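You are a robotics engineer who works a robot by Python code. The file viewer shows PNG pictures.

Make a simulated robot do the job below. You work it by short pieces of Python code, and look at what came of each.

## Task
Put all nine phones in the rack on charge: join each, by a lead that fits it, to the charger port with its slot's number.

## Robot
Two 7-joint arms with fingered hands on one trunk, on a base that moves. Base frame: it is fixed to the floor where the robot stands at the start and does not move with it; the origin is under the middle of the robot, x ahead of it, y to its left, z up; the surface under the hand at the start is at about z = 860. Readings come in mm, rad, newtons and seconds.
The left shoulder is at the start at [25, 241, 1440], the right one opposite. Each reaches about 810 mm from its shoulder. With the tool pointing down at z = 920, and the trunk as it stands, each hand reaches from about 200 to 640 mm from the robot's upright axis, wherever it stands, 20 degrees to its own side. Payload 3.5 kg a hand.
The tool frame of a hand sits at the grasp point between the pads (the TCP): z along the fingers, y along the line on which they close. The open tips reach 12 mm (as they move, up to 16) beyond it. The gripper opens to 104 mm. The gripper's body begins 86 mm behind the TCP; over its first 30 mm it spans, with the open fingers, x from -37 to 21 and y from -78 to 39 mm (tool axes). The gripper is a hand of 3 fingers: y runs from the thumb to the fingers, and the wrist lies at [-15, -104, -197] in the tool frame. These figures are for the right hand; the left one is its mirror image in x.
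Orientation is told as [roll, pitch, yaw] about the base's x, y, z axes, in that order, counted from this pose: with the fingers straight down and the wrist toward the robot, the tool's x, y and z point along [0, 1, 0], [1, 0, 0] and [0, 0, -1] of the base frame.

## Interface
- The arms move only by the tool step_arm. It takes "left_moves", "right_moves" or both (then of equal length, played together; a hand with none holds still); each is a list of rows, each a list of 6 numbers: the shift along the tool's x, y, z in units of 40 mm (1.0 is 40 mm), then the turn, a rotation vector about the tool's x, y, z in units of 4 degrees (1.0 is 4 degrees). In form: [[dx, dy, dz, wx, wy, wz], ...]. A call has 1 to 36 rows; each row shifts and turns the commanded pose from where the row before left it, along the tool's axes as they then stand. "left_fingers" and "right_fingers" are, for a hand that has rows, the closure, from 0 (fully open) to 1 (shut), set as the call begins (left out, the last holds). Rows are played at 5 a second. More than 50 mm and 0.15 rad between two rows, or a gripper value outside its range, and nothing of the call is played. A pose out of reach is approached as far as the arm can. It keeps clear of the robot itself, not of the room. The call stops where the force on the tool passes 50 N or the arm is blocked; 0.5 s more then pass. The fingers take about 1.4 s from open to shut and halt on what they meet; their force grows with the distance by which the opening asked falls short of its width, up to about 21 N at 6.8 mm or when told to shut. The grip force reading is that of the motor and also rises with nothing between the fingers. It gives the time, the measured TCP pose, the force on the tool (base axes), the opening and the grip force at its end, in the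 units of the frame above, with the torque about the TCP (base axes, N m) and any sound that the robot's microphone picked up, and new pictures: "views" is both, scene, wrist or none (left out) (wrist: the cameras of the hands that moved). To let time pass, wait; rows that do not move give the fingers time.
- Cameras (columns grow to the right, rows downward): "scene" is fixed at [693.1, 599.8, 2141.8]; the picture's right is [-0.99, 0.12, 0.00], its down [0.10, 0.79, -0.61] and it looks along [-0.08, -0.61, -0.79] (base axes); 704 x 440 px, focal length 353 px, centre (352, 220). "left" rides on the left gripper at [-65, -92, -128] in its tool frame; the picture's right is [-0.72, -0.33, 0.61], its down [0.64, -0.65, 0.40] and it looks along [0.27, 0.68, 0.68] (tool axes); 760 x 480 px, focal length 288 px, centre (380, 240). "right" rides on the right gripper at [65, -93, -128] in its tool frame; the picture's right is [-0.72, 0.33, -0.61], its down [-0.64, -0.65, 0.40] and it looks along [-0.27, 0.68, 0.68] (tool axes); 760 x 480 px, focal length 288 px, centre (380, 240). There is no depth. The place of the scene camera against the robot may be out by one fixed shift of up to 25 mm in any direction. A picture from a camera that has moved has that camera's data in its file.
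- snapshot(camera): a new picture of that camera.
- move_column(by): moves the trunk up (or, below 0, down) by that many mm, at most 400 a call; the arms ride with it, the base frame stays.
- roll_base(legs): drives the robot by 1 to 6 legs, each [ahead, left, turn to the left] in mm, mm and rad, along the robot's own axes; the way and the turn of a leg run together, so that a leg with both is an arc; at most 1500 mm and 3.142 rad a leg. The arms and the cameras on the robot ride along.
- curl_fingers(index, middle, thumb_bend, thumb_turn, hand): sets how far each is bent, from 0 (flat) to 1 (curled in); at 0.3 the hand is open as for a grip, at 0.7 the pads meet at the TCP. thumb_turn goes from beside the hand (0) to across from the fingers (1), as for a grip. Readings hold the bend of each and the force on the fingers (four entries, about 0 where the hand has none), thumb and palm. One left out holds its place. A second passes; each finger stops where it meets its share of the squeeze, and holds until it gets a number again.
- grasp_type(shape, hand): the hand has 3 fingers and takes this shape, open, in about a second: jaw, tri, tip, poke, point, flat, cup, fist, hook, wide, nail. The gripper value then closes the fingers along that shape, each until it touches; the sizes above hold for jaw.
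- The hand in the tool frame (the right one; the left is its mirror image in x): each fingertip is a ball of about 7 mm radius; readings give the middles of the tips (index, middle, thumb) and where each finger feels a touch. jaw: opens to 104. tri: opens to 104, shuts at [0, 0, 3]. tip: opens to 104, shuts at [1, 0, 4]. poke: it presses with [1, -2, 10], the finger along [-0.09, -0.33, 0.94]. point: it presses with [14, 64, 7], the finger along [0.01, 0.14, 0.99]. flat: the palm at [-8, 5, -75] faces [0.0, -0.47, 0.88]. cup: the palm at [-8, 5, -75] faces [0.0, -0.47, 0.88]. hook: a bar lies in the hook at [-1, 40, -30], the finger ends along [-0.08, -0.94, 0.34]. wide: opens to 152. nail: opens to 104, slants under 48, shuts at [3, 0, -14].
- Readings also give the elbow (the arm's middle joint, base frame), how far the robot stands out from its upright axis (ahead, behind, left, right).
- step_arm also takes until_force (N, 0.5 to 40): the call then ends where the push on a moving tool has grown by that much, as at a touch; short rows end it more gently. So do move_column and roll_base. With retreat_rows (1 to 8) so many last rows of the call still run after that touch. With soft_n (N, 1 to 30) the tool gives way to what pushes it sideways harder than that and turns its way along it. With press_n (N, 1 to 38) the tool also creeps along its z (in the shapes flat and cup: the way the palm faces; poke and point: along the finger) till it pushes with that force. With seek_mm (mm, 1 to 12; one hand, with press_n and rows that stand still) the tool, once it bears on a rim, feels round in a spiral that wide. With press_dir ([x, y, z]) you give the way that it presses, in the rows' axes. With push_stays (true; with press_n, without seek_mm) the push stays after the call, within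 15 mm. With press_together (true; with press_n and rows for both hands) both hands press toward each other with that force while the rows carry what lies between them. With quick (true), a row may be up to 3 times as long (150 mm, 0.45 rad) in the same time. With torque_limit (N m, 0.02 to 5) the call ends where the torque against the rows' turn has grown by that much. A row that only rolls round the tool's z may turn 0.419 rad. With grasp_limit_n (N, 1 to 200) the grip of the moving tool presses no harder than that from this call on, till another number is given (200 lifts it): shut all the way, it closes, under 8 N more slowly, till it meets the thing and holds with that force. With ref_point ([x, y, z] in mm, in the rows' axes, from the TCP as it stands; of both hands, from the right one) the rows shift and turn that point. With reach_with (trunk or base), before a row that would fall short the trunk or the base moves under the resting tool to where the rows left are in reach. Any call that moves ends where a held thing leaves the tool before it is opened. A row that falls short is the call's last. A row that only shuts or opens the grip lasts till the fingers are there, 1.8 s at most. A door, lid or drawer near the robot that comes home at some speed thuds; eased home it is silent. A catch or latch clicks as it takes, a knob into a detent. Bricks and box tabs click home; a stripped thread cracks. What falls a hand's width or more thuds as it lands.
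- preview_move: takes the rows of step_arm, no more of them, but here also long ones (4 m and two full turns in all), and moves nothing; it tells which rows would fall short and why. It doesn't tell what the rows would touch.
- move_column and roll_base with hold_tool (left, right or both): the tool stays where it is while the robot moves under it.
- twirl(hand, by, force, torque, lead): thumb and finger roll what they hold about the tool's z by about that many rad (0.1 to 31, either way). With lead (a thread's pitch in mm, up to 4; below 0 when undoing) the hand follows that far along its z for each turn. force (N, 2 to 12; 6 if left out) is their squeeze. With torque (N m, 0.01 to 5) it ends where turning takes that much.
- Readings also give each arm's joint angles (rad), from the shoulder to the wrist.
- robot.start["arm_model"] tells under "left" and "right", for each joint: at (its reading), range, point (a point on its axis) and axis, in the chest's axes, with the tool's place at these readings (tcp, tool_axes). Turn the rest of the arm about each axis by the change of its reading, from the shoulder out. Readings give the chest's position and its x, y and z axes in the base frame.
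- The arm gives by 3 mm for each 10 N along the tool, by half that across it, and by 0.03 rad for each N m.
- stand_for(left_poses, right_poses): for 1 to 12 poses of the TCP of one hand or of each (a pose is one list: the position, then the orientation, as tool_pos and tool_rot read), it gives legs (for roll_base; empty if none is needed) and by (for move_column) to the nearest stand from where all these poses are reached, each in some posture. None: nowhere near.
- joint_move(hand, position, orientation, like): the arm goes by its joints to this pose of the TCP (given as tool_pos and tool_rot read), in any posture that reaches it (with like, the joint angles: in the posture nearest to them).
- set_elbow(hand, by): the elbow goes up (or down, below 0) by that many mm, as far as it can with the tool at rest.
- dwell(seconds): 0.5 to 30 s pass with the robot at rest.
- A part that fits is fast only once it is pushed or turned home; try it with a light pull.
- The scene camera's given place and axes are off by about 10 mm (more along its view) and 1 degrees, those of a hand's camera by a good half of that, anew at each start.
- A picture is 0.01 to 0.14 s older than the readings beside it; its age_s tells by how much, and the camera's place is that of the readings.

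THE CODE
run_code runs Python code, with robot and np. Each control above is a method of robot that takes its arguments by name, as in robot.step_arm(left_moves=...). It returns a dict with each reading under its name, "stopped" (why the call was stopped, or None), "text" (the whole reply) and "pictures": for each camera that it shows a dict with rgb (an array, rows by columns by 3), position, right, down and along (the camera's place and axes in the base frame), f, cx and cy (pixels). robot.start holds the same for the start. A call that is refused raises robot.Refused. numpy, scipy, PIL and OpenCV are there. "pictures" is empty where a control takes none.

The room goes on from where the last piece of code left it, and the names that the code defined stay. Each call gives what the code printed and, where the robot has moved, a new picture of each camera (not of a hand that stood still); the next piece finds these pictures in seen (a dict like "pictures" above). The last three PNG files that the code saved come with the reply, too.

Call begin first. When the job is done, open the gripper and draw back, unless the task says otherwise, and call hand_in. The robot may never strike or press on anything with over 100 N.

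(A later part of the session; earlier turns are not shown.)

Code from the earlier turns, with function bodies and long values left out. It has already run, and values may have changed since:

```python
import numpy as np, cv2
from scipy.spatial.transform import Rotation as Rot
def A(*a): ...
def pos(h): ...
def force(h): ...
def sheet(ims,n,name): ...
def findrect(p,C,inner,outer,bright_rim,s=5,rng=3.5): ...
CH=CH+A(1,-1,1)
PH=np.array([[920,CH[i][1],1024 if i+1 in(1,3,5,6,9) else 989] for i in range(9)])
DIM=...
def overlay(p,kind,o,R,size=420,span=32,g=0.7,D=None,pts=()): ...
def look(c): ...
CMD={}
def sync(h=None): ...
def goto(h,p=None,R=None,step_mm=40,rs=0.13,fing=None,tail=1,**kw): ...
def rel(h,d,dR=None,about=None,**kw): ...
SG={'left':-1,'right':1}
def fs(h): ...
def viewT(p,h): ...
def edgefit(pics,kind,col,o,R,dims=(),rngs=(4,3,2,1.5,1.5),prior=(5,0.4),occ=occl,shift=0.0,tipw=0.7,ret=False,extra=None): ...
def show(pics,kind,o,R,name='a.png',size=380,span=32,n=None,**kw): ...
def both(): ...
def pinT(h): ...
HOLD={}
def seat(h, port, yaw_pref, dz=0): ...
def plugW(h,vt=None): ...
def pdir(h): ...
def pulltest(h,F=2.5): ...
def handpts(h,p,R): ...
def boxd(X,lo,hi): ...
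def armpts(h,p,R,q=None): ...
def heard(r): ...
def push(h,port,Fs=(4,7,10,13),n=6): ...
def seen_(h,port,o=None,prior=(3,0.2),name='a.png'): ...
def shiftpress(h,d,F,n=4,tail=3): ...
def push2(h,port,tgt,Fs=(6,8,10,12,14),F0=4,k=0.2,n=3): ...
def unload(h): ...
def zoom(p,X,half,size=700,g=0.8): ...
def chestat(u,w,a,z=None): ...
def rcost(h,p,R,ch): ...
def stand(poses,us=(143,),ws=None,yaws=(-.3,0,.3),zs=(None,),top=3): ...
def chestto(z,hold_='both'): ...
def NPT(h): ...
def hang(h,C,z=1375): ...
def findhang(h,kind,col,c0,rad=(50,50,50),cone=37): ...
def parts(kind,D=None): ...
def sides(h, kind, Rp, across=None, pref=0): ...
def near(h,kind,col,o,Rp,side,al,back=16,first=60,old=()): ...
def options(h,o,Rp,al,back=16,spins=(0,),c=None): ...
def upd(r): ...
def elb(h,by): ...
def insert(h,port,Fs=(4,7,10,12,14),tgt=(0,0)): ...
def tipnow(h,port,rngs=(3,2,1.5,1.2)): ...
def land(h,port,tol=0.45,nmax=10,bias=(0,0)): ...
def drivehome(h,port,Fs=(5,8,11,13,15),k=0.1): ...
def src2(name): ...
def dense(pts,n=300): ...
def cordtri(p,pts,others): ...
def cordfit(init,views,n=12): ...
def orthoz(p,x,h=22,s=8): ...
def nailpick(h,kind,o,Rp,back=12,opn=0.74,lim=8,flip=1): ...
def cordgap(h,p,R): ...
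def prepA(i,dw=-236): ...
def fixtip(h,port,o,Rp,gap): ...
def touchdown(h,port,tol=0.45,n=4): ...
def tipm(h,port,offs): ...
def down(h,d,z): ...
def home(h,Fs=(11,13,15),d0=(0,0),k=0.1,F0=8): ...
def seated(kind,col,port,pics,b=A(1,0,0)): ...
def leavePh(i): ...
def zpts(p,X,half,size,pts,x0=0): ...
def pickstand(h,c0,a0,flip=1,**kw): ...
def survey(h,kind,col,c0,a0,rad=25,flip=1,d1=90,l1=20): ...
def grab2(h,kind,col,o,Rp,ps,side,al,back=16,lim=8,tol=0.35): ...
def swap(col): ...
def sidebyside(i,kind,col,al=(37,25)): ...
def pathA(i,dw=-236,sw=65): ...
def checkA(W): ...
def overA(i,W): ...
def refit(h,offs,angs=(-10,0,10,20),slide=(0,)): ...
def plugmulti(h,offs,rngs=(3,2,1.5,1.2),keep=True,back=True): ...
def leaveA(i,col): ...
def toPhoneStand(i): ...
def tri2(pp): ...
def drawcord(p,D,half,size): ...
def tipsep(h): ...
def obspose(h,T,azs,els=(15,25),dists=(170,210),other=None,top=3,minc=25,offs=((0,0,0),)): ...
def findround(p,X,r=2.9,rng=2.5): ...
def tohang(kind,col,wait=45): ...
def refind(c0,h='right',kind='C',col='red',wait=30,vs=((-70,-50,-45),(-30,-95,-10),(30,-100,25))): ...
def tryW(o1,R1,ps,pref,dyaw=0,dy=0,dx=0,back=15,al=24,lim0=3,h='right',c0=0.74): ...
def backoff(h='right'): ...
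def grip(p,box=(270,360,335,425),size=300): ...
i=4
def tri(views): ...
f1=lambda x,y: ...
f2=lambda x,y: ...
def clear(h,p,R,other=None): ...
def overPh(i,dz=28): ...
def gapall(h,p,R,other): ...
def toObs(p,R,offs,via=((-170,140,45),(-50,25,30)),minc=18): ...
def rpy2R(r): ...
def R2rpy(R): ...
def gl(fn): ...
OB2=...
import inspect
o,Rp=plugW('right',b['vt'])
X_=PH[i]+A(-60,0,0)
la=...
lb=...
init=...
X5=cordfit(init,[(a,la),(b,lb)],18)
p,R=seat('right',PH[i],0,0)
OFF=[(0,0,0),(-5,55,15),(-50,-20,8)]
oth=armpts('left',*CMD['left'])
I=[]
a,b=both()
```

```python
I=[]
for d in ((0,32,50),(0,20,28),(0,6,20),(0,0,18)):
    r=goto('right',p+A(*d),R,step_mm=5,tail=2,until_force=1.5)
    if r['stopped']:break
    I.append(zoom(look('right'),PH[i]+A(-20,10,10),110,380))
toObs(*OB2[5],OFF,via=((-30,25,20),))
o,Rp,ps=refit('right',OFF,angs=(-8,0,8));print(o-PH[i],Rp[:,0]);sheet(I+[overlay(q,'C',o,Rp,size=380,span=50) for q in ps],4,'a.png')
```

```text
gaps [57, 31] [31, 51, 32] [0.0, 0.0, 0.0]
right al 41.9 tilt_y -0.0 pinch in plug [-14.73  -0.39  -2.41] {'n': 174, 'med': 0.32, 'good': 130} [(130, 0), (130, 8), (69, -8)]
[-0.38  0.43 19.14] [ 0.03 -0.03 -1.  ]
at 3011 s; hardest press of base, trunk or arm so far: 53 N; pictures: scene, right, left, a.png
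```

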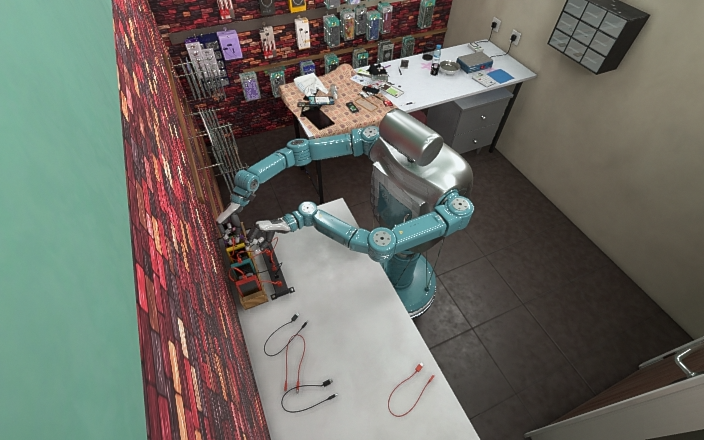

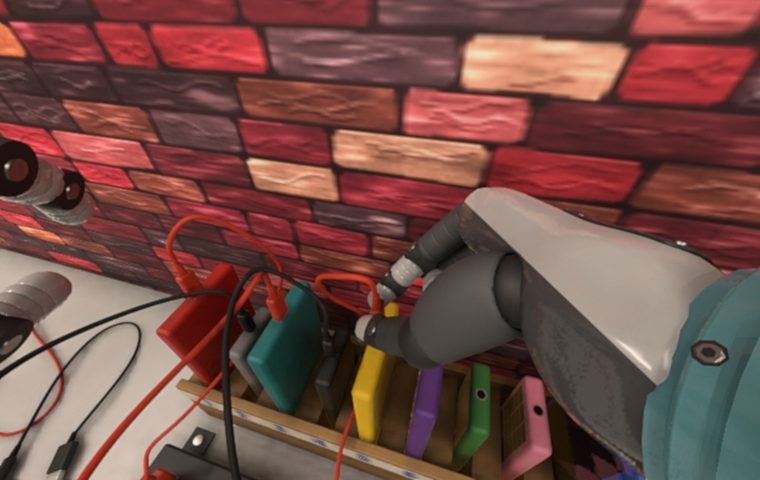

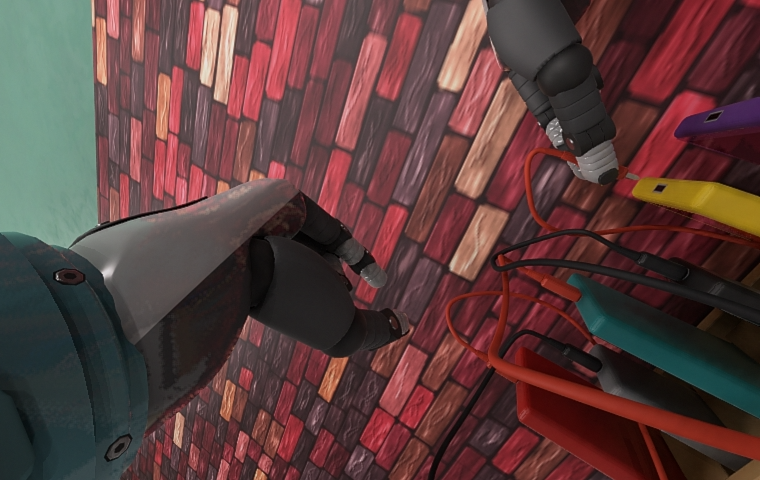

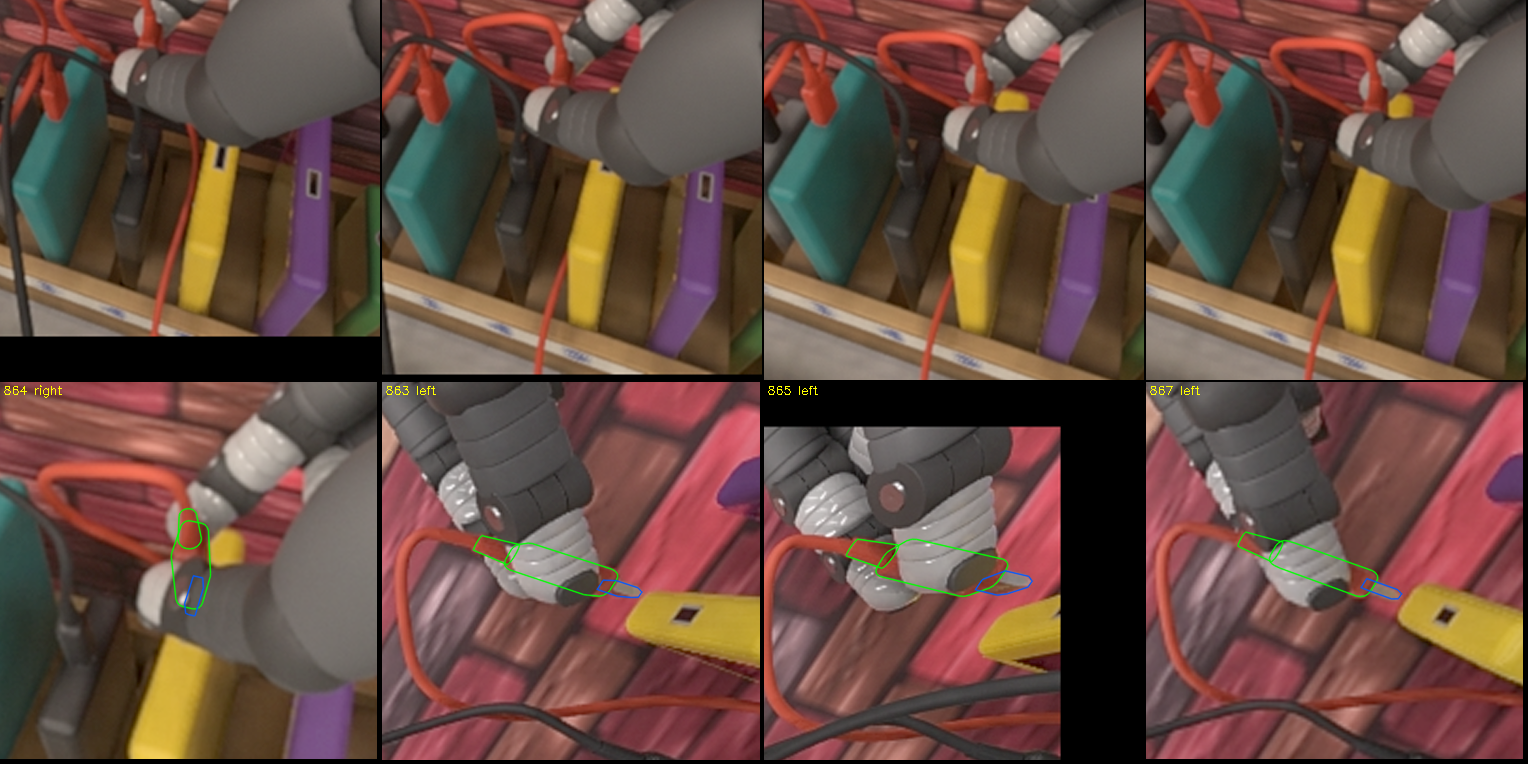

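```python
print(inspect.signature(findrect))
for q in (ps[1],ps[3]):print(findrect(q,PH[i],(9,3.3),(11,5.3),True,rng=2))
print(PH[i])
OFF=[(0,0,0),(-30,38,5),(-50,-20,8)]
print([round(gapall('left',CMD['left'][0]+A(*d),CMD['left'][1],armpts('right',*CMD['right']))) for d in OFF])
```

```text
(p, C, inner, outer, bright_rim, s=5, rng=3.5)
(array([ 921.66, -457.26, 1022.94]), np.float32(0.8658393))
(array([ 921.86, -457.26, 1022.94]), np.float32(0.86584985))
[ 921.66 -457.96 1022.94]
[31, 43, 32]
at 3011 s; hardest press of base, trunk or arm so far: 53 N; pictures: none, as the robot has not moved
```

```python
port=PH[i]+A(0.1,0.7,0)
fixtip('right',port,o,Rp,3.5)
e,o,Rp,ps=tipm('right',port,OFF);show(ps,'C',o,Rp,size=420,span=28,pts=[port])
```

```text
vt scatter [[0.0, 0.1, -0.0], [0.0, -0.1, 0.1], [-0.0, 0.0, -0.0]] own nloc 214 vt-pos [-1.1 -0.5  0.2]
tip [ 0.42 -0.17  2.87] axis [ 0.01 -0.01] b [ 1.   -0.04] good 122 / 146 dpin [0.1, 0.7, 0.1] F [-0.4  0.1  0.2]
at 3017 s; hardest press of base, trunk or arm so far: 53 N; pictures: scene, right, a.png
```

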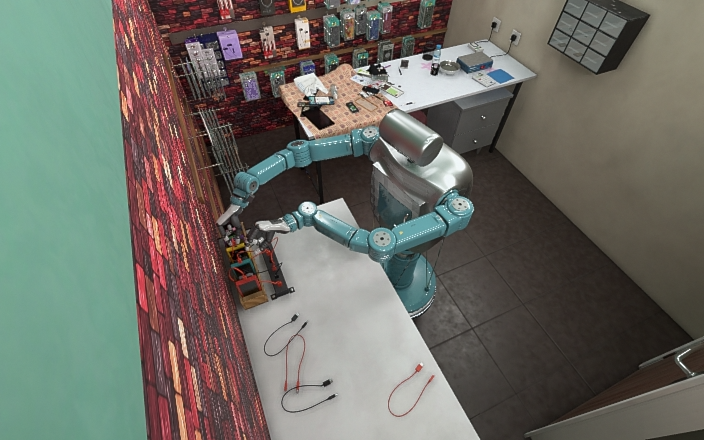

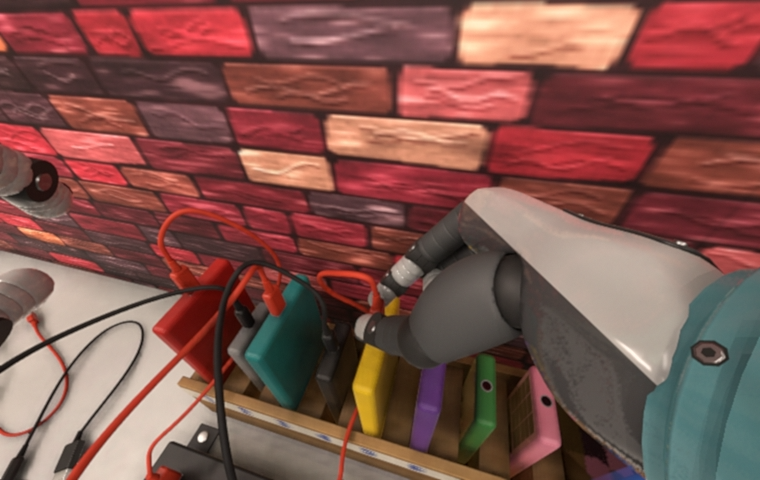

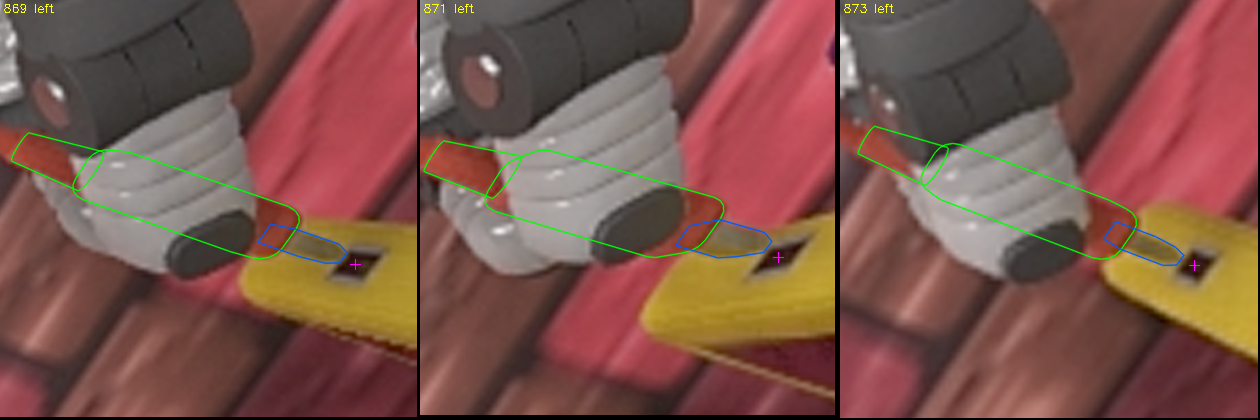

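```python
down('right',-e*0.7,e[2])
e,o,Rp,ps=tipm('right',port,OFF);show(ps,'C',o,Rp,size=420,span=28,pts=[port]);fs('right')
```

```text
vt scatter [[0.2, 0.1, 0.2], [-0.1, -0.1, -0.1], [-0.1, -0.0, -0.2]] own nloc 208 vt-pos [ 0.3  0.8 -0. ]
tip [ 0.65 -1.27 -0.95] axis [-0.08 -0.04] b [1.   0.03] good 77 / 140 dpin [0.3, 1.5, -0.0] F [0.7 0.5 2.1]
right w 5.7 gf 7.4 ff [8.4, 0.0, 0.1, 0.0, 8.6, 0.1] tips [[0.7, 9.4, 3.7], [-8.5, -2.5, -58.8], [-0.2, -12.6, 3.4]] touch ['right_touch: [[0.8, 4.7, 4.4], -, [0.9, -7.3, 2.6]]'] F [0.7 0.5 2.1]
at 3026 s; hardest press of base, trunk or arm so far: 53 N; pictures: scene, right, a.png
```

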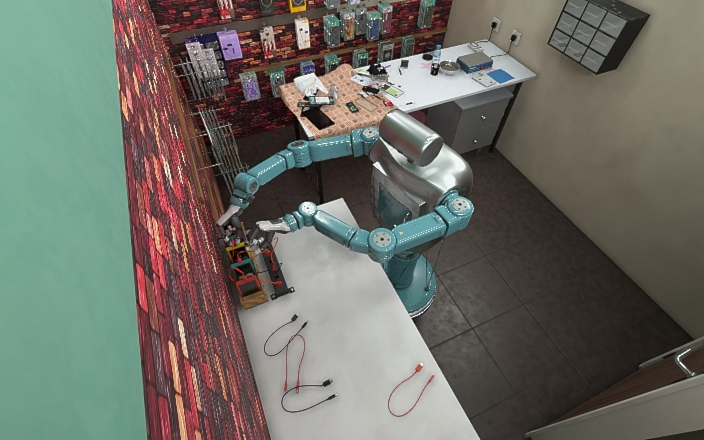

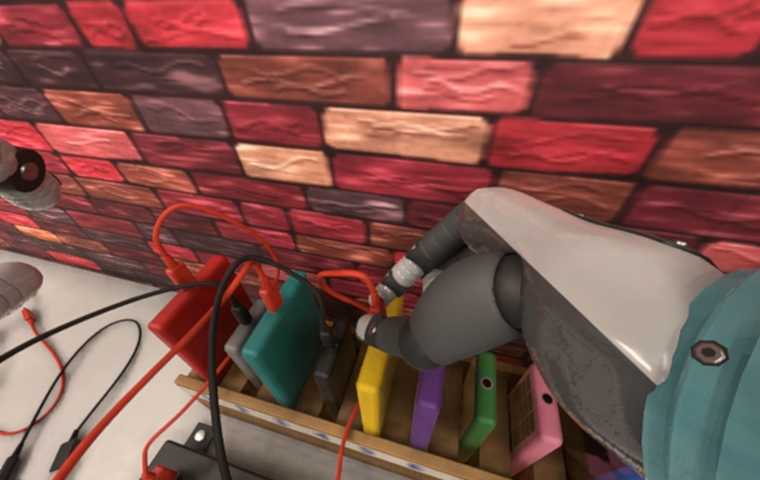

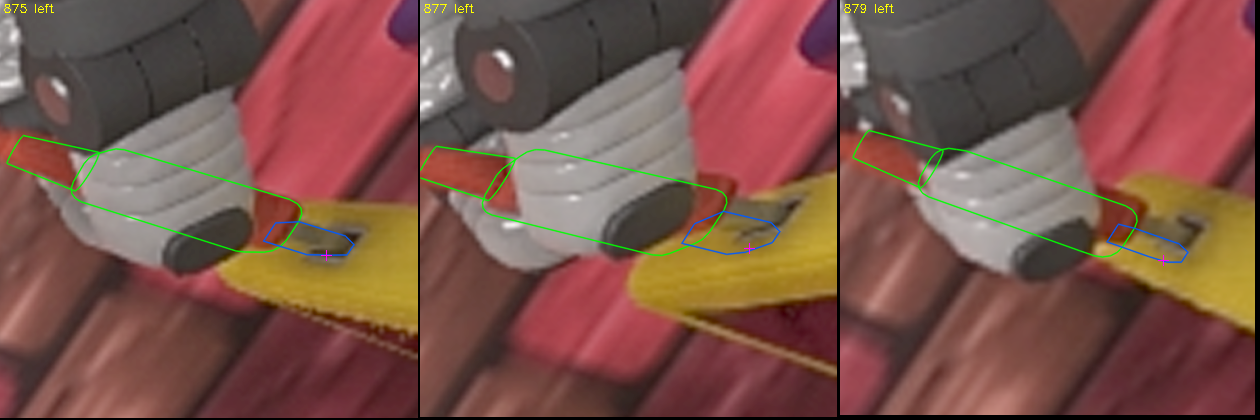

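```python
sync('right');rel('right',(0,0,7),step_mm=1.5,tail=3);fs('right')
o,Rp,ps=refit('right',OFF,angs=(-5,5,15));print(o-port,Rp[:,0])
for q in ps[1:]:print(findrect(q,PH[i],(9,3.3),(11,5.3),True,rng=4))
show(ps,'C',o,Rp,size=380,span=28,pts=[port])
```

```text
right w 5.7 gf 8.2 ff [8.1, 0.0, 0.1, 0.0, 8.1, 0.1] tips [[0.7, 9.4, 3.7], [-8.5, -2.5, -58.8], [-1.1, -12.2, 2.2]] touch ['right_touch: [[1.3, 4.7, 4.1], -, [-0.4, -7.0, 2.9]]'] F [ 0.9 -0.1  0.6]
right al 44.2 tilt_y 0.5 pinch in plug [-15.46  -1.28  -2.24] {'n': 150, 'med': 0.26, 'good': 121} [(121, 5), (80, -5), (77, 15)]
[ 2.65 -1.9  10.25] [ 0.01 -0.05 -1.  ]
(array([ 921.66, -457.26, 1022.94]), np.float32(0.85906047))
(array([ 921.86, -457.46, 1022.94]), np.float32(0.830791))
(array([ 921.66, -457.46, 1022.94]), np.float32(0.86961734))
at 3032 s; hardest press of base, trunk or arm so far: 53 N; pictures: scene, right, a.png
```

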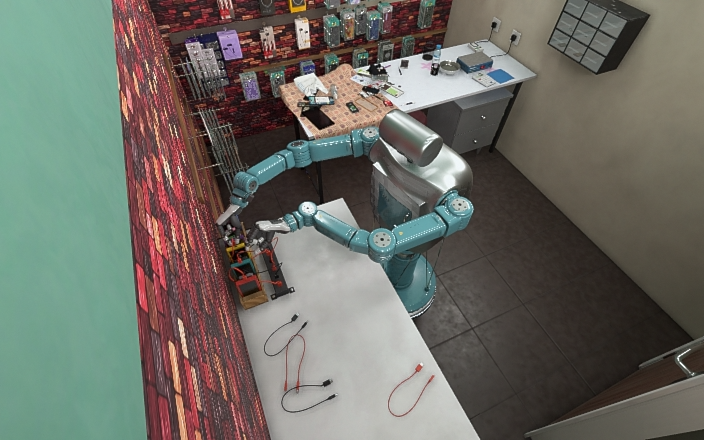

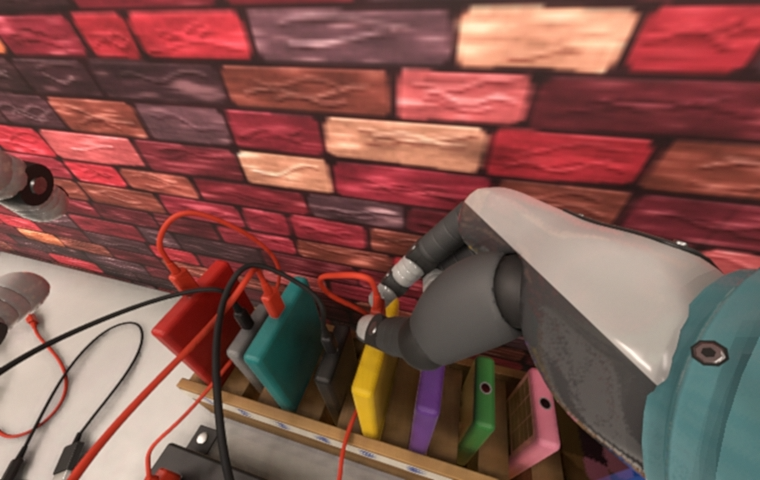

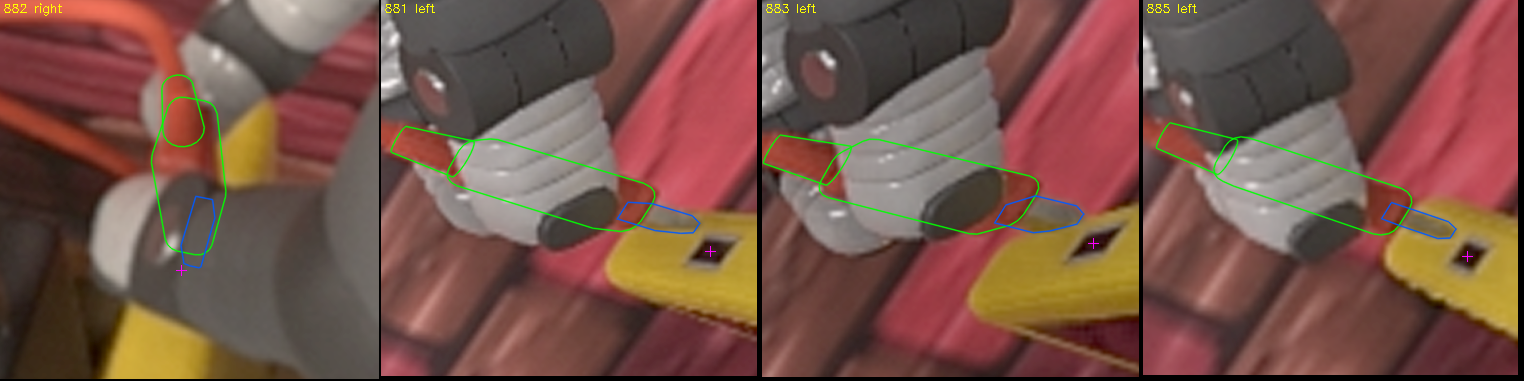

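```python
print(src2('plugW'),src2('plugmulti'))
def tipown(h):
    b=look(h);o,Rp=plugW(h,b['vt']);return o+DIM[HOLD[h]['kind']]['l']*Rp[:,0],Rp
def servo(h,tgt,bias,n=6,tol=0.35):
    for k in range(n):
        t,Rp=tipown(h);e=t+bias-tgt;print('  servo',e.round(2),force(h).round(1))
        if np.hypot(*e[:2])<tol and abs(e[2])<0.7:return True
        if k==n-1:break
        rel(h,-e*0.8,step_mm=1.5,tail=3)
    return False
port=PH[i]+A(0.1,0.6,0)
fixtip('right',port,o,Rp,3.0)
e,o,Rp,ps=tipm('right',port,OFF);t,_=tipown('right');bias=e+port-t;print('bias',bias)
servo('right',port+A(0,0,1.3),bias)
e,o,Rp,ps=tipm('right',port,OFF);show(ps,'C',o,Rp,size=420,span=24,pts=[port]);t,_=tipown('right');print('bias',e+port-t)
```

```text
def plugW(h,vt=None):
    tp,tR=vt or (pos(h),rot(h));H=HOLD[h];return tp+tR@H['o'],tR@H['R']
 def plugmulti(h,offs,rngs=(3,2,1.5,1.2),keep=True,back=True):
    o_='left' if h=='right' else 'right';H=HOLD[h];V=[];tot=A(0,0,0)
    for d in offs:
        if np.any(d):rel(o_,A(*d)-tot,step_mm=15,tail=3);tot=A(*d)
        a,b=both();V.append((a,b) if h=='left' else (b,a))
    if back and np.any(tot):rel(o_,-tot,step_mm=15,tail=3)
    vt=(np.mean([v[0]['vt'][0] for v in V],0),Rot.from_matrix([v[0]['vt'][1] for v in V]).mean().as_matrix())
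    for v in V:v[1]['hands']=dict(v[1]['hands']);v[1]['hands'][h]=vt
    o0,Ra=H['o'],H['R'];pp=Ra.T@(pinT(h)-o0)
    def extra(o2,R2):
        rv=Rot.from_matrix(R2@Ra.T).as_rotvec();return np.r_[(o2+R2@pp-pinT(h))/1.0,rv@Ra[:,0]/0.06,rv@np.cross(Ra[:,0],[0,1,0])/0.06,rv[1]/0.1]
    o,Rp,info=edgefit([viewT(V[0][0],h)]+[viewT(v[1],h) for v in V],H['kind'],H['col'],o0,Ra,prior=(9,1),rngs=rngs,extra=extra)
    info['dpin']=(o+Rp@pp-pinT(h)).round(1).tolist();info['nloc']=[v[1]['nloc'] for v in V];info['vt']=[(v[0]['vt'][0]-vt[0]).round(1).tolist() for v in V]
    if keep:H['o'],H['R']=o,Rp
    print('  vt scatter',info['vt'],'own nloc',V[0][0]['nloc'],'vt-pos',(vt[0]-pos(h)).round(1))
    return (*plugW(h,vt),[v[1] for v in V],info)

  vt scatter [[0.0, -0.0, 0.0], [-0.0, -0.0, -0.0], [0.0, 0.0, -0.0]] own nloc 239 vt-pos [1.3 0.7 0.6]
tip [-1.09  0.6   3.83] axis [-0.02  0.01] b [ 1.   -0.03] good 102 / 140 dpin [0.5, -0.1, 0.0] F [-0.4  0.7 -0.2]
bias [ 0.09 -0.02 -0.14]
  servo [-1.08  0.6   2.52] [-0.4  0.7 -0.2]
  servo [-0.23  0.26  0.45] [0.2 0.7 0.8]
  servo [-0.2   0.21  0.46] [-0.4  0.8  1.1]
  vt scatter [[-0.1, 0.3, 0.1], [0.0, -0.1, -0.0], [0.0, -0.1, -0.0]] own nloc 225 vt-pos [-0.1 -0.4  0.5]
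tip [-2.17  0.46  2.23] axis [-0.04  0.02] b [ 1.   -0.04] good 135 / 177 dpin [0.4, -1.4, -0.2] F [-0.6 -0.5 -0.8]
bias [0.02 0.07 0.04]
at 3045 s; hardest press of base, trunk or arm so far: 53 N; pictures: scene, right, a.png
```

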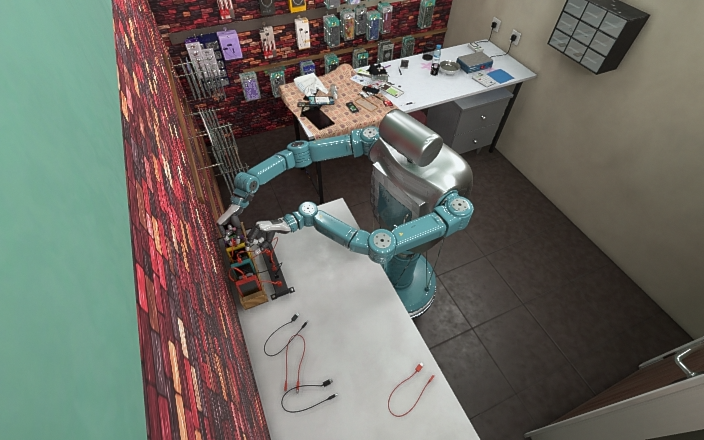

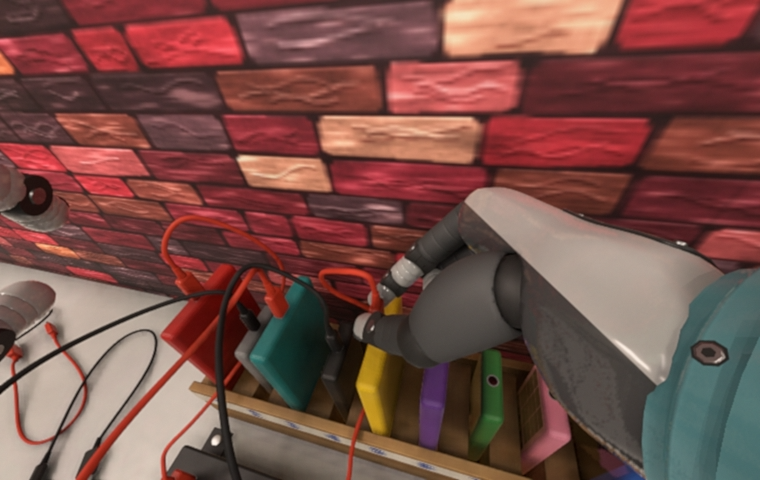

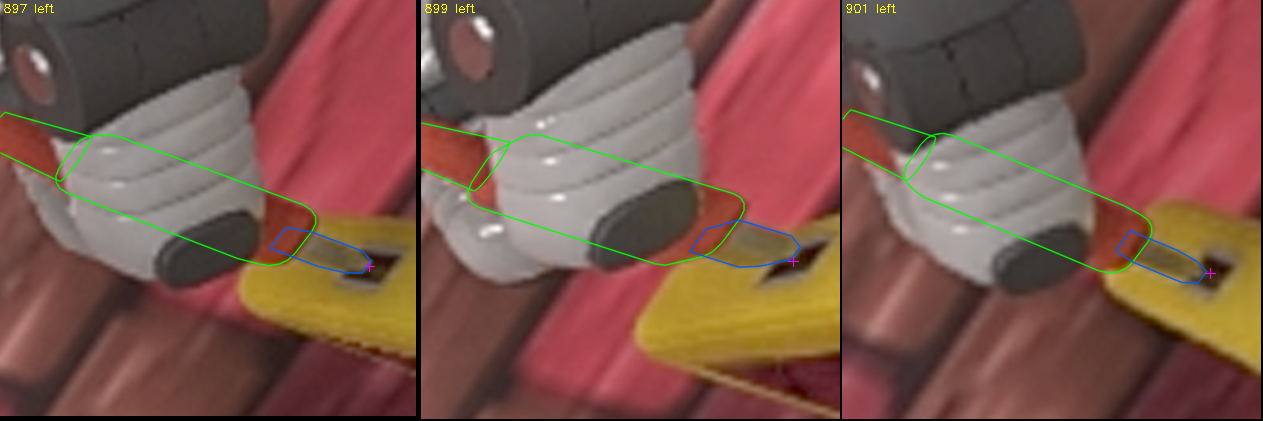

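```python
OB3=obspose('left',PH[i]+A(0,0,5),(105,115,125,135,145),els=(12,18,25,32,40),dists=(200,240,280,320),other=armpts('right',*CMD['right']),top=8)
print(HOLD['right'])
```

```text
obs az,el,D (145, 40, 280) clear 33 los 16 [ 914. -321. 1133.] [ -9. -31. -12.] 0.25 [ 471. -180. 1185.]
obs az,el,D (145, 40, 280) clear 31 los 16 [ 891. -276. 1110.] [ -2. -20.  -3.] 0.32 [ 470. -159. 1185.]
obs az,el,D (145, 12, 240) clear 31 los 17 [ 905. -352. 1124.] [ 33. -60. -58.] 0.42 [ 458. -130. 1091.]
obs az,el,D (135, 12, 280) clear 27 los 18 [ 908. -257. 1046.] [-19. -44.  -4.] 0.63 [ 449.  -71. 1125.]
obs az,el,D (145, 40, 320) clear 46 los 16 [ 870. -288. 1129.] [-23. -23.   7.] 0.52 [ 461. -100. 1152.]
obs az,el,D (135, 12, 320) clear 55 los 18 [ 864. -232. 1011.] [-36. -30.  10.] 0.81 [ 423.  -23. 1106.]
obs az,el,D (145, 40, 320) clear 67 los 16 [ 889. -304. 1159.] [ -9. -31. -12.] 0.44 [ 466. -123. 1180.]
obs az,el,D (145, 40, 320) clear 57 los 16 [ 866. -259. 1136.] [ -2. -20.  -3.] 0.46 [ 464. -116. 1185.]
{'kind': 'C', 'col': 'red', 'o': array([-11.11,  -2.22,  12.94]), 'R': array([[-0.69, -0.  , -0.73],
       [-0.03,  1.  ,  0.03],
       [ 0.72,  0.04, -0.69]])}
at 3045 s; hardest press of base, trunk or arm so far: 53 N; pictures: none, as the robot has not moved
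```

```python
def safego(h,p,R,minc=18,**kw):
    o_='left' if h=='right' else 'right';oth=armpts(o_,*CMD[o_]);a,Ra=CMD[h];p=A(*p);rv=Rot.from_matrix(R@Ra.T).as_rotvec()
    g=min(gapall(h,a+(p-a)*t,Rot.from_rotvec(rv*t).as_matrix()@Ra,oth) for t in(.2,.4,.6,.8,1))
    if g<minc:raise RuntimeError('tight %.0f'%g)
    k=dict(step_mm=15,rs=0.09,tail=4);k.update(kw);return goto(h,p,R,**k)
def tipv(h,port,poses,rngs=(3,2,1.5,1.2),ys=None):
    o_='left' if h=='right' else 'right';H=HOLD[h];V=[]
    if np.linalg.norm(CMD[o_][0]-poses[-1][0])<np.linalg.norm(CMD[o_][0]-poses[0][0]):poses=poses[::-1]
    for p_,R_ in poses:
        if np.linalg.norm(CMD[o_][0]-p_)>3:safego(o_,p_,R_)
        a,b=both();V.append((a,b) if h=='left' else (b,a))
    vt=(np.mean([v[0]['vt'][0] for v in V],0),Rot.from_matrix([v[0]['vt'][1] for v in V]).mean().as_matrix())
    for v in V:v[1]['hands']=dict(v[1]['hands']);v[1]['hands'][h]=vt
    o0,Ra=H['o'],H['R'];pp=Ra.T@(pinT(h)-o0)
    def extra(o2,R2):
        rv=Rot.from_matrix(R2@Ra.T).as_rotvec();return np.r_[(o2+R2@pp-pinT(h))/1.0,rv@Ra[:,0]/0.06,rv@np.cross(Ra[:,0],[0,1,0])/0.06,rv[1]/0.1]
    o,Rp,info=edgefit([viewT(V[0][0],h)]+[viewT(v[1],h) for v in V],H['kind'],H['col'],o0,Ra,prior=(9,1),rngs=rngs,extra=extra)
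    dp=(o+Rp@pp-pinT(h)).round(1);H['o'],H['R']=o,Rp;a=Rp[:,0];al=np.degrees(np.arctan2(-SG[h]*a[0],a[2]))
    o,Rp=plugW(h,vt);e=o+DIM[H['kind']]['l']*Rp[:,0]-port
    print('tip',e,'axis',Rp[:2,0],'b',Rp[:2,1],'good',info['good'],'/',info['n'],'dpin',dp,'al %.1f'%al,'nloc',[v[1]['nloc'] for v in V],'F',force(h).round(1));return e,o,Rp,[v[1] for v in V]
PO=[CMD['left'],OB3[2]]
e,o,Rp,ps=tipv('right',port,PO);show(ps,'C',o,Rp,size=520,span=24,pts=[port])
for q in ps:print(findrect(q,PH[i],(9,3.3),(11,5.3),True,rng=2))
```

```text
tip [-2.52  1.03  2.47] axis [-0.08  0.02] b [ 0.99 -0.08] good 112 / 125 dpin [0.6 0.6 0.2] al 43.5 nloc [353, 245] F [-0.8  0.4 -0.3]
(array([ 921.26, -457.26, 1022.94]), np.float32(0.7351525))
(array([ 921.66, -457.66, 1022.94]), np.float32(0.62346333))
at 3048 s; hardest press of base, trunk or arm so far: 53 N; pictures: scene, left, a.png
```

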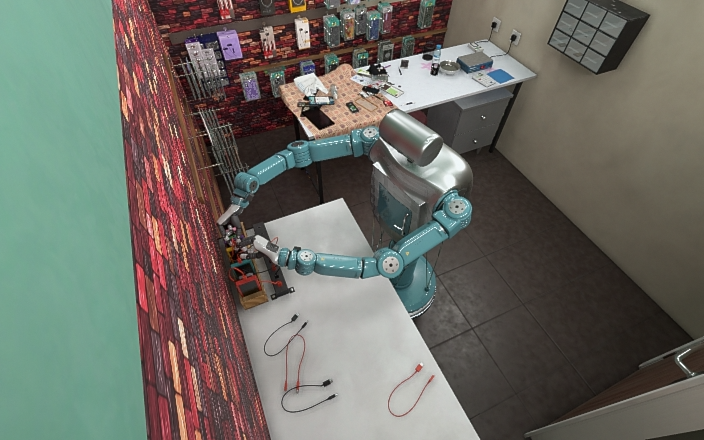

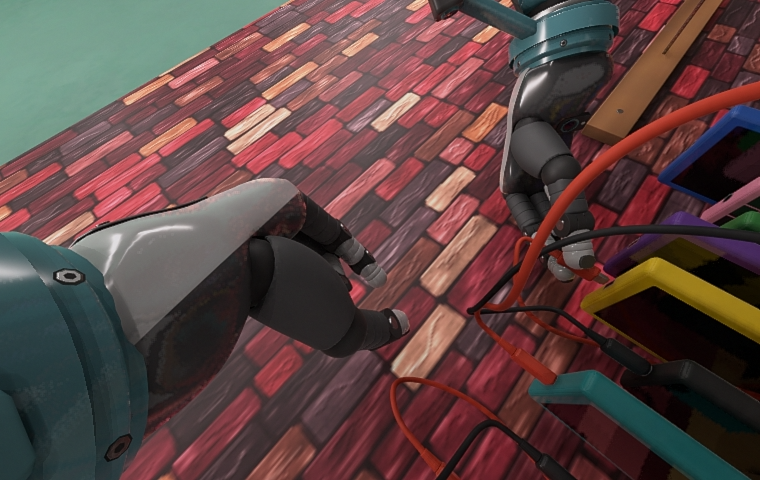

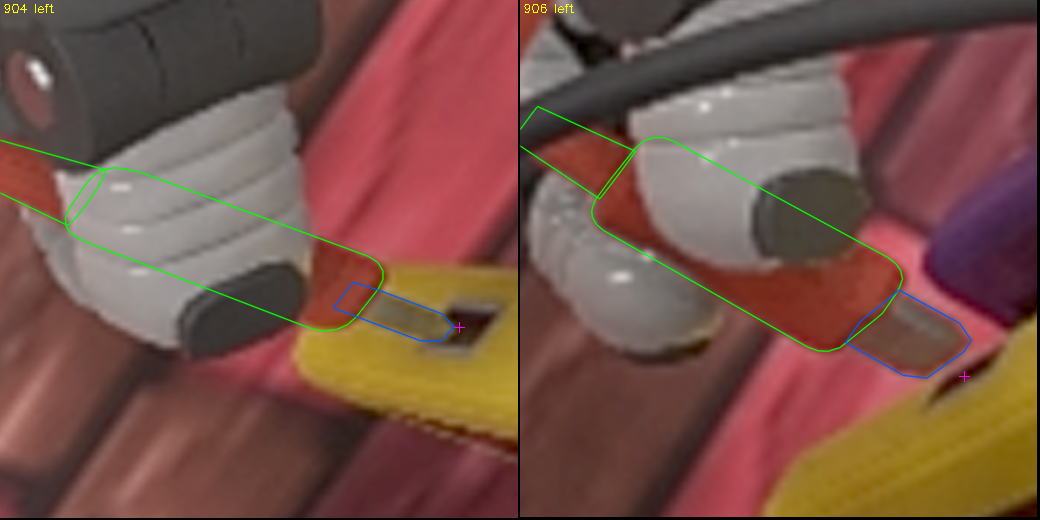

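```python
port=PH[i]+A(-0.1,0.5,0)
fixtip('right',port,o,Rp,2.5)
e,o,Rp,ps=tipv('right',port,PO);t,_=tipown('right');bias=e+port-t
servo('right',port+A(0,0,1.2),bias)
e,o,Rp,ps=tipv('right',port,PO);show(ps,'C',o,Rp,size=520,span=24,pts=[port])
```

```text
tip [ 1.68 -0.6   1.14] axis [ 0.04 -0.01] b [1.   0.03] good 113 / 133 dpin [-0.7  0.7 -0.1] al 43.8 nloc [273, 327] F [-0.2  0.9 -0.1]
  servo [ 1.64 -0.59 -0.03] [-0.2  0.9 -0.1]
  servo [ 0.27 -1.32  0.88] [ 0.4 -0.8  0.3]
  servo [ 0.15  0.32 -0.34] [-0.7  0.6  1.1]
tip [ 0.38 -0.09  0.88] axis [ 0.04 -0.02] b [1.   0.03] good 115 / 134 dpin [-0.1 -0.1  0. ] al 44.7 nloc [322, 248] F [-0.2  0.1  0.1]
at 3057 s; hardest press of base, trunk or arm so far: 53 N; pictures: scene, right, a.png
```

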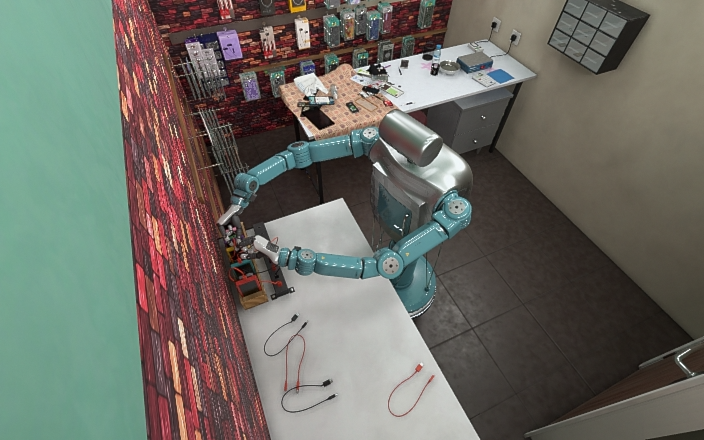

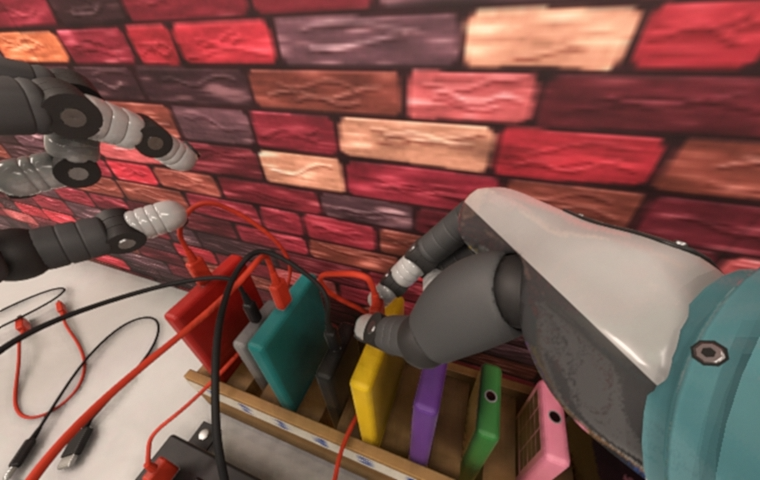

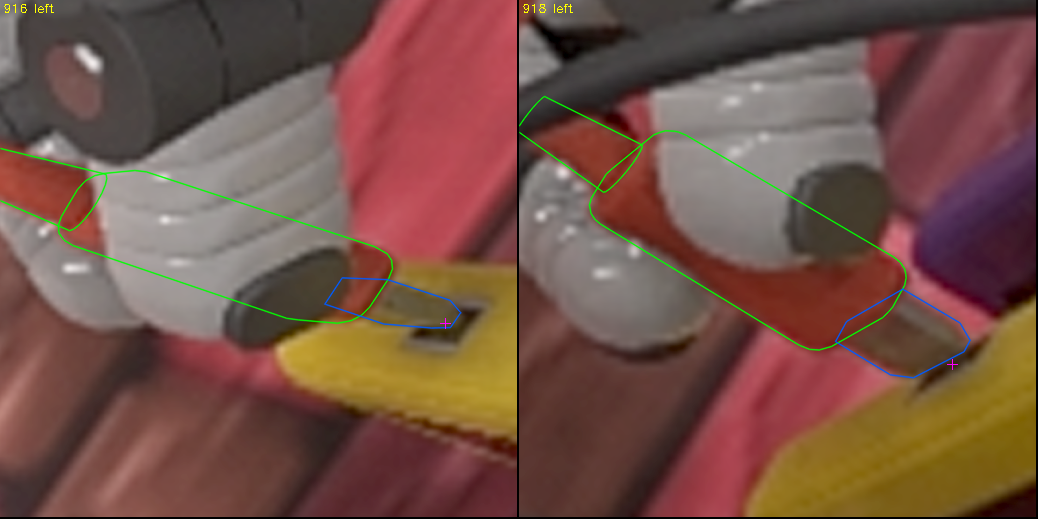

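```python
def creep(h,port,zs=(-0.5,-1.5,-2.5),Fmax=2.5):
    t,_=tipown(h);e=t-port
    for z in zs:
        d=A(-0.6*e[0],-0.6*e[1],min(-0.5,z-e[2]));rel(h,d,step_mm=0.7,tail=3);t,_=tipown(h);e=t-port;print('  creep',e.round(2),force(h).round(1))
        if force(h)[2]>Fmax:break
creep('right',port)
e,o,Rp,ps=tipv('right',port,PO);show(ps,'C',o,Rp,size=520,span=24,pts=[port])
```

```text
creep [ 0.39 -0.14  0.17] [1.  0.5 1. ]
  creep [-0.02 -0.41 -0.77] [0.9 0.6 1.8]
  creep [-0.08  0.4  -1.83] [-0.7  0.5  1.6]
tip [-2.79 -0.54 -0.42] axis [-0.02 -0.11] b [ 1.   -0.01] good 68 / 115 dpin [ 1.8 -1.1 -0.5] al 49.6 nloc [243, 330] F [0.6 0.6 3.2]
at 3063 s; hardest press of base, trunk or arm so far: 53 N; pictures: scene, right, left, a.png
```

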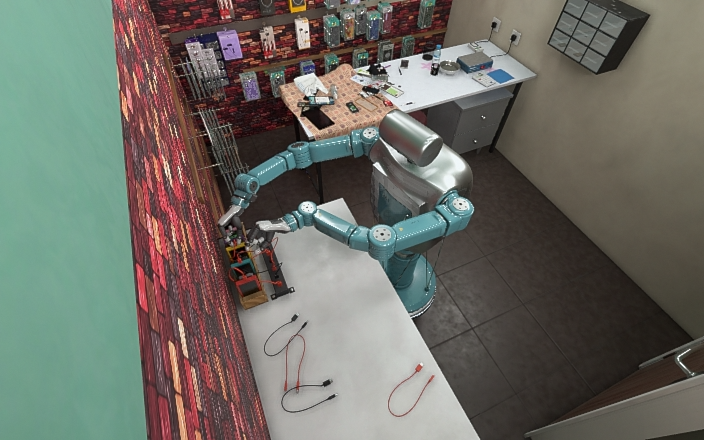

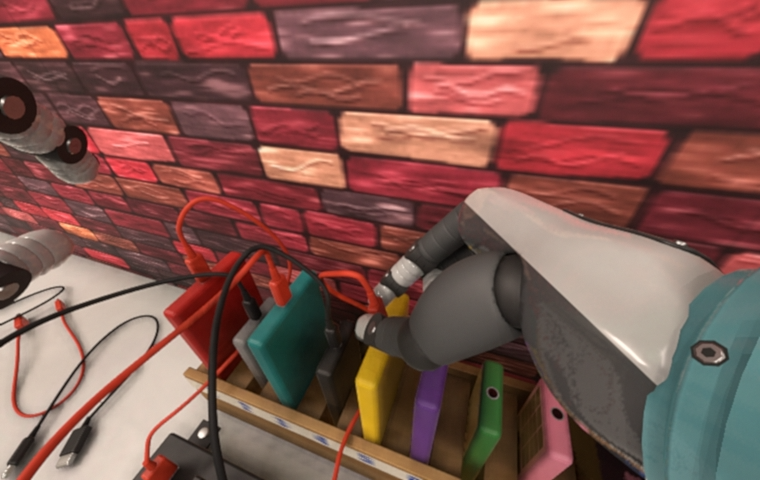

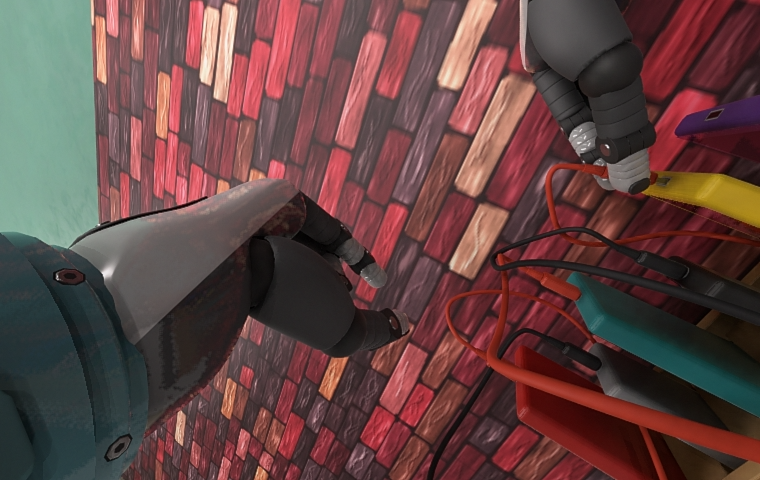

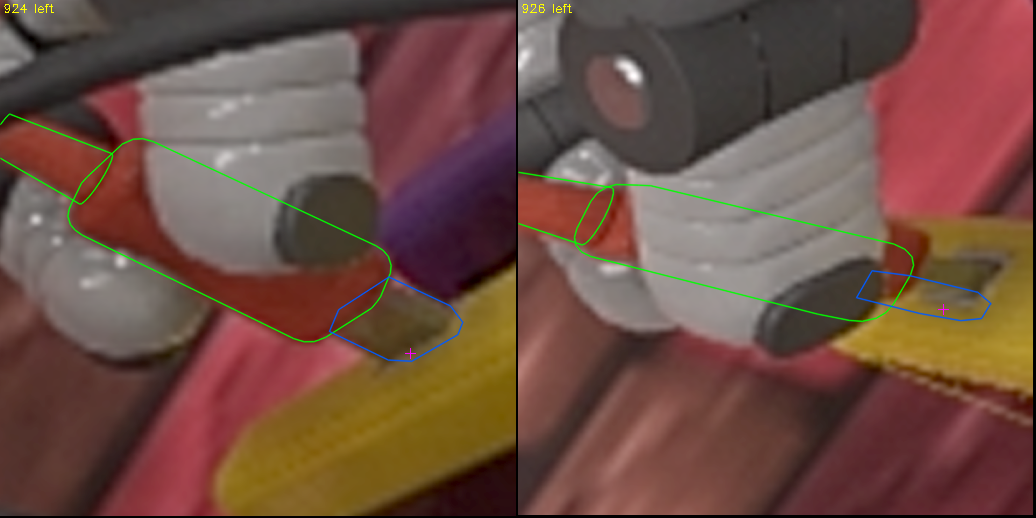

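```python
fs('right')
o,Rp,ps=refit('right',[(0,0,0)],angs=(0,6,12));e,o,Rp,ps=tipv('right',port,PO);show(ps,'C',o,Rp,size=520,span=24,pts=[port])
for q in ps:print(findrect(q,PH[i]+A(0,-2,0),(9,3.3),(11,5.3),True,rng=4))
```

```text
right w 5.8 gf 7.5 ff [8.3, 0.0, 0.0, 0.0, 8.2, 0.0] tips [[1.0, 9.6, 5.1], [-8.5, -2.5, -58.8], [1.3, -13.7, 3.6]] touch ['right_touch: [[2.0, 4.8, 3.9], -, [1.0, -6.6, 2.6]]'] F [0.6 0.6 3.2]
right al 55.0 tilt_y -4.2 pinch in plug [-14.06  -0.31  -3.16] {'n': 88, 'med': 0.18, 'good': 73} [(73, 6), (73, 12), (56, 0)]
tip [-0.96 -3.11 -0.91] axis [ 0.04 -0.19] b [1.   0.04] good 113 / 131 dpin [-0.   0.5  0.2] al 54.2 nloc [337, 252] F [-0.8  0.2  3.2]
(array([ 921.66, -460.66, 1022.94]), np.float32(0.5613188))
(array([ 924.66, -461.46, 1022.94]), np.float32(0.40530345))
at 3066 s; hardest press of base, trunk or arm so far: 53 N; pictures: scene, left, a.png
```

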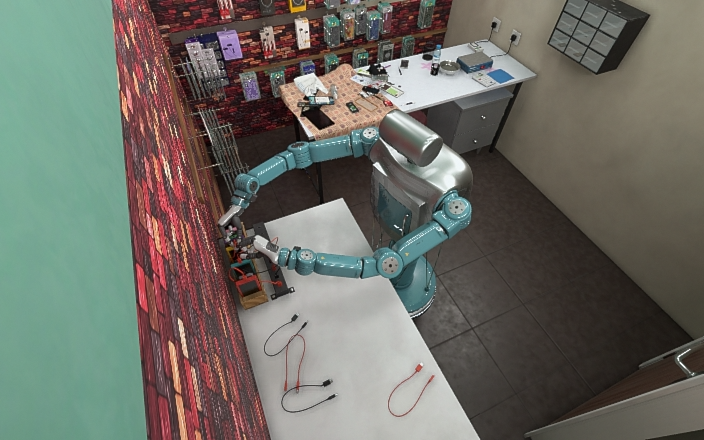

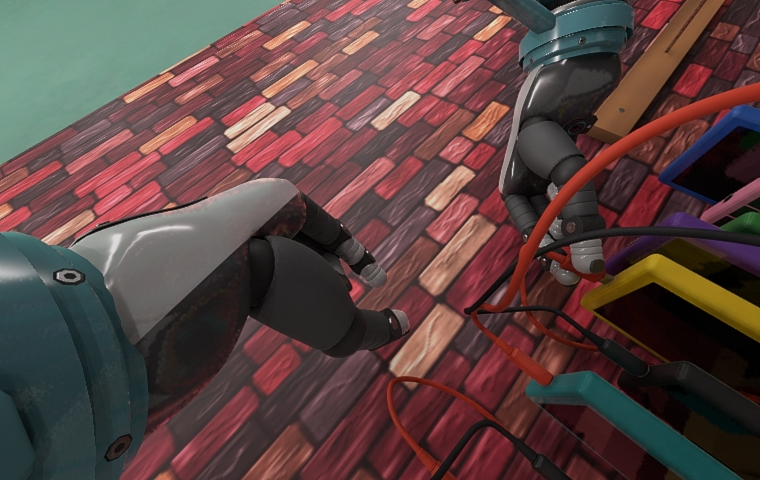

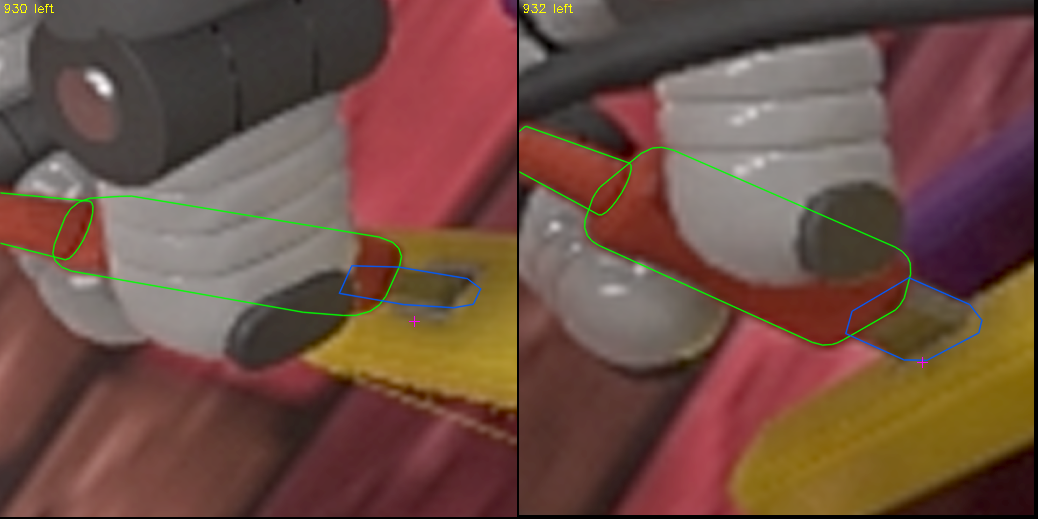

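```python
port2=PH[i]+A(-0.1,-2.8,0);sync('right')
for k in range(3):
    r=shiftpress('right',A(0.25,-1.45,0),3,n=3,tail=2);print(pos('right').round(1),force('right').round(1))
o,Rp,ps=refit('right',[(0,0,0)],angs=(-12,-6,0));e,o,Rp,ps=tipv('right',port2,PO);show(ps,'C',o,Rp,size=520,span=24,pts=[port2])
```

```text
[ 921.8 -458.4 1043.6] [-0.5  0.3  3.3]
[ 922.5 -460.7 1044.6] [-0.5  0.7  2.5]
[ 921.1 -461.4 1044.5] [-0.5  0.7  2.4]
right al 45.8 tilt_y -1.6 pinch in plug [-14.75  -1.61  -3.43] {'n': 60, 'med': 0.11, 'good': 55} [(55, -12), (51, 0), (50, -6)]
tip [-0.91  0.07 -1.2 ] axis [ 0.01 -0.02] b [0.99 0.12] good 107 / 116 dpin [ 0.4 -0.6  0. ] al 44.5 nloc [263, 341] F [-0.7  0.1  2.5]
at 3072 s; hardest press of base, trunk or arm so far: 53 N; pictures: scene, right, left, a.png
```

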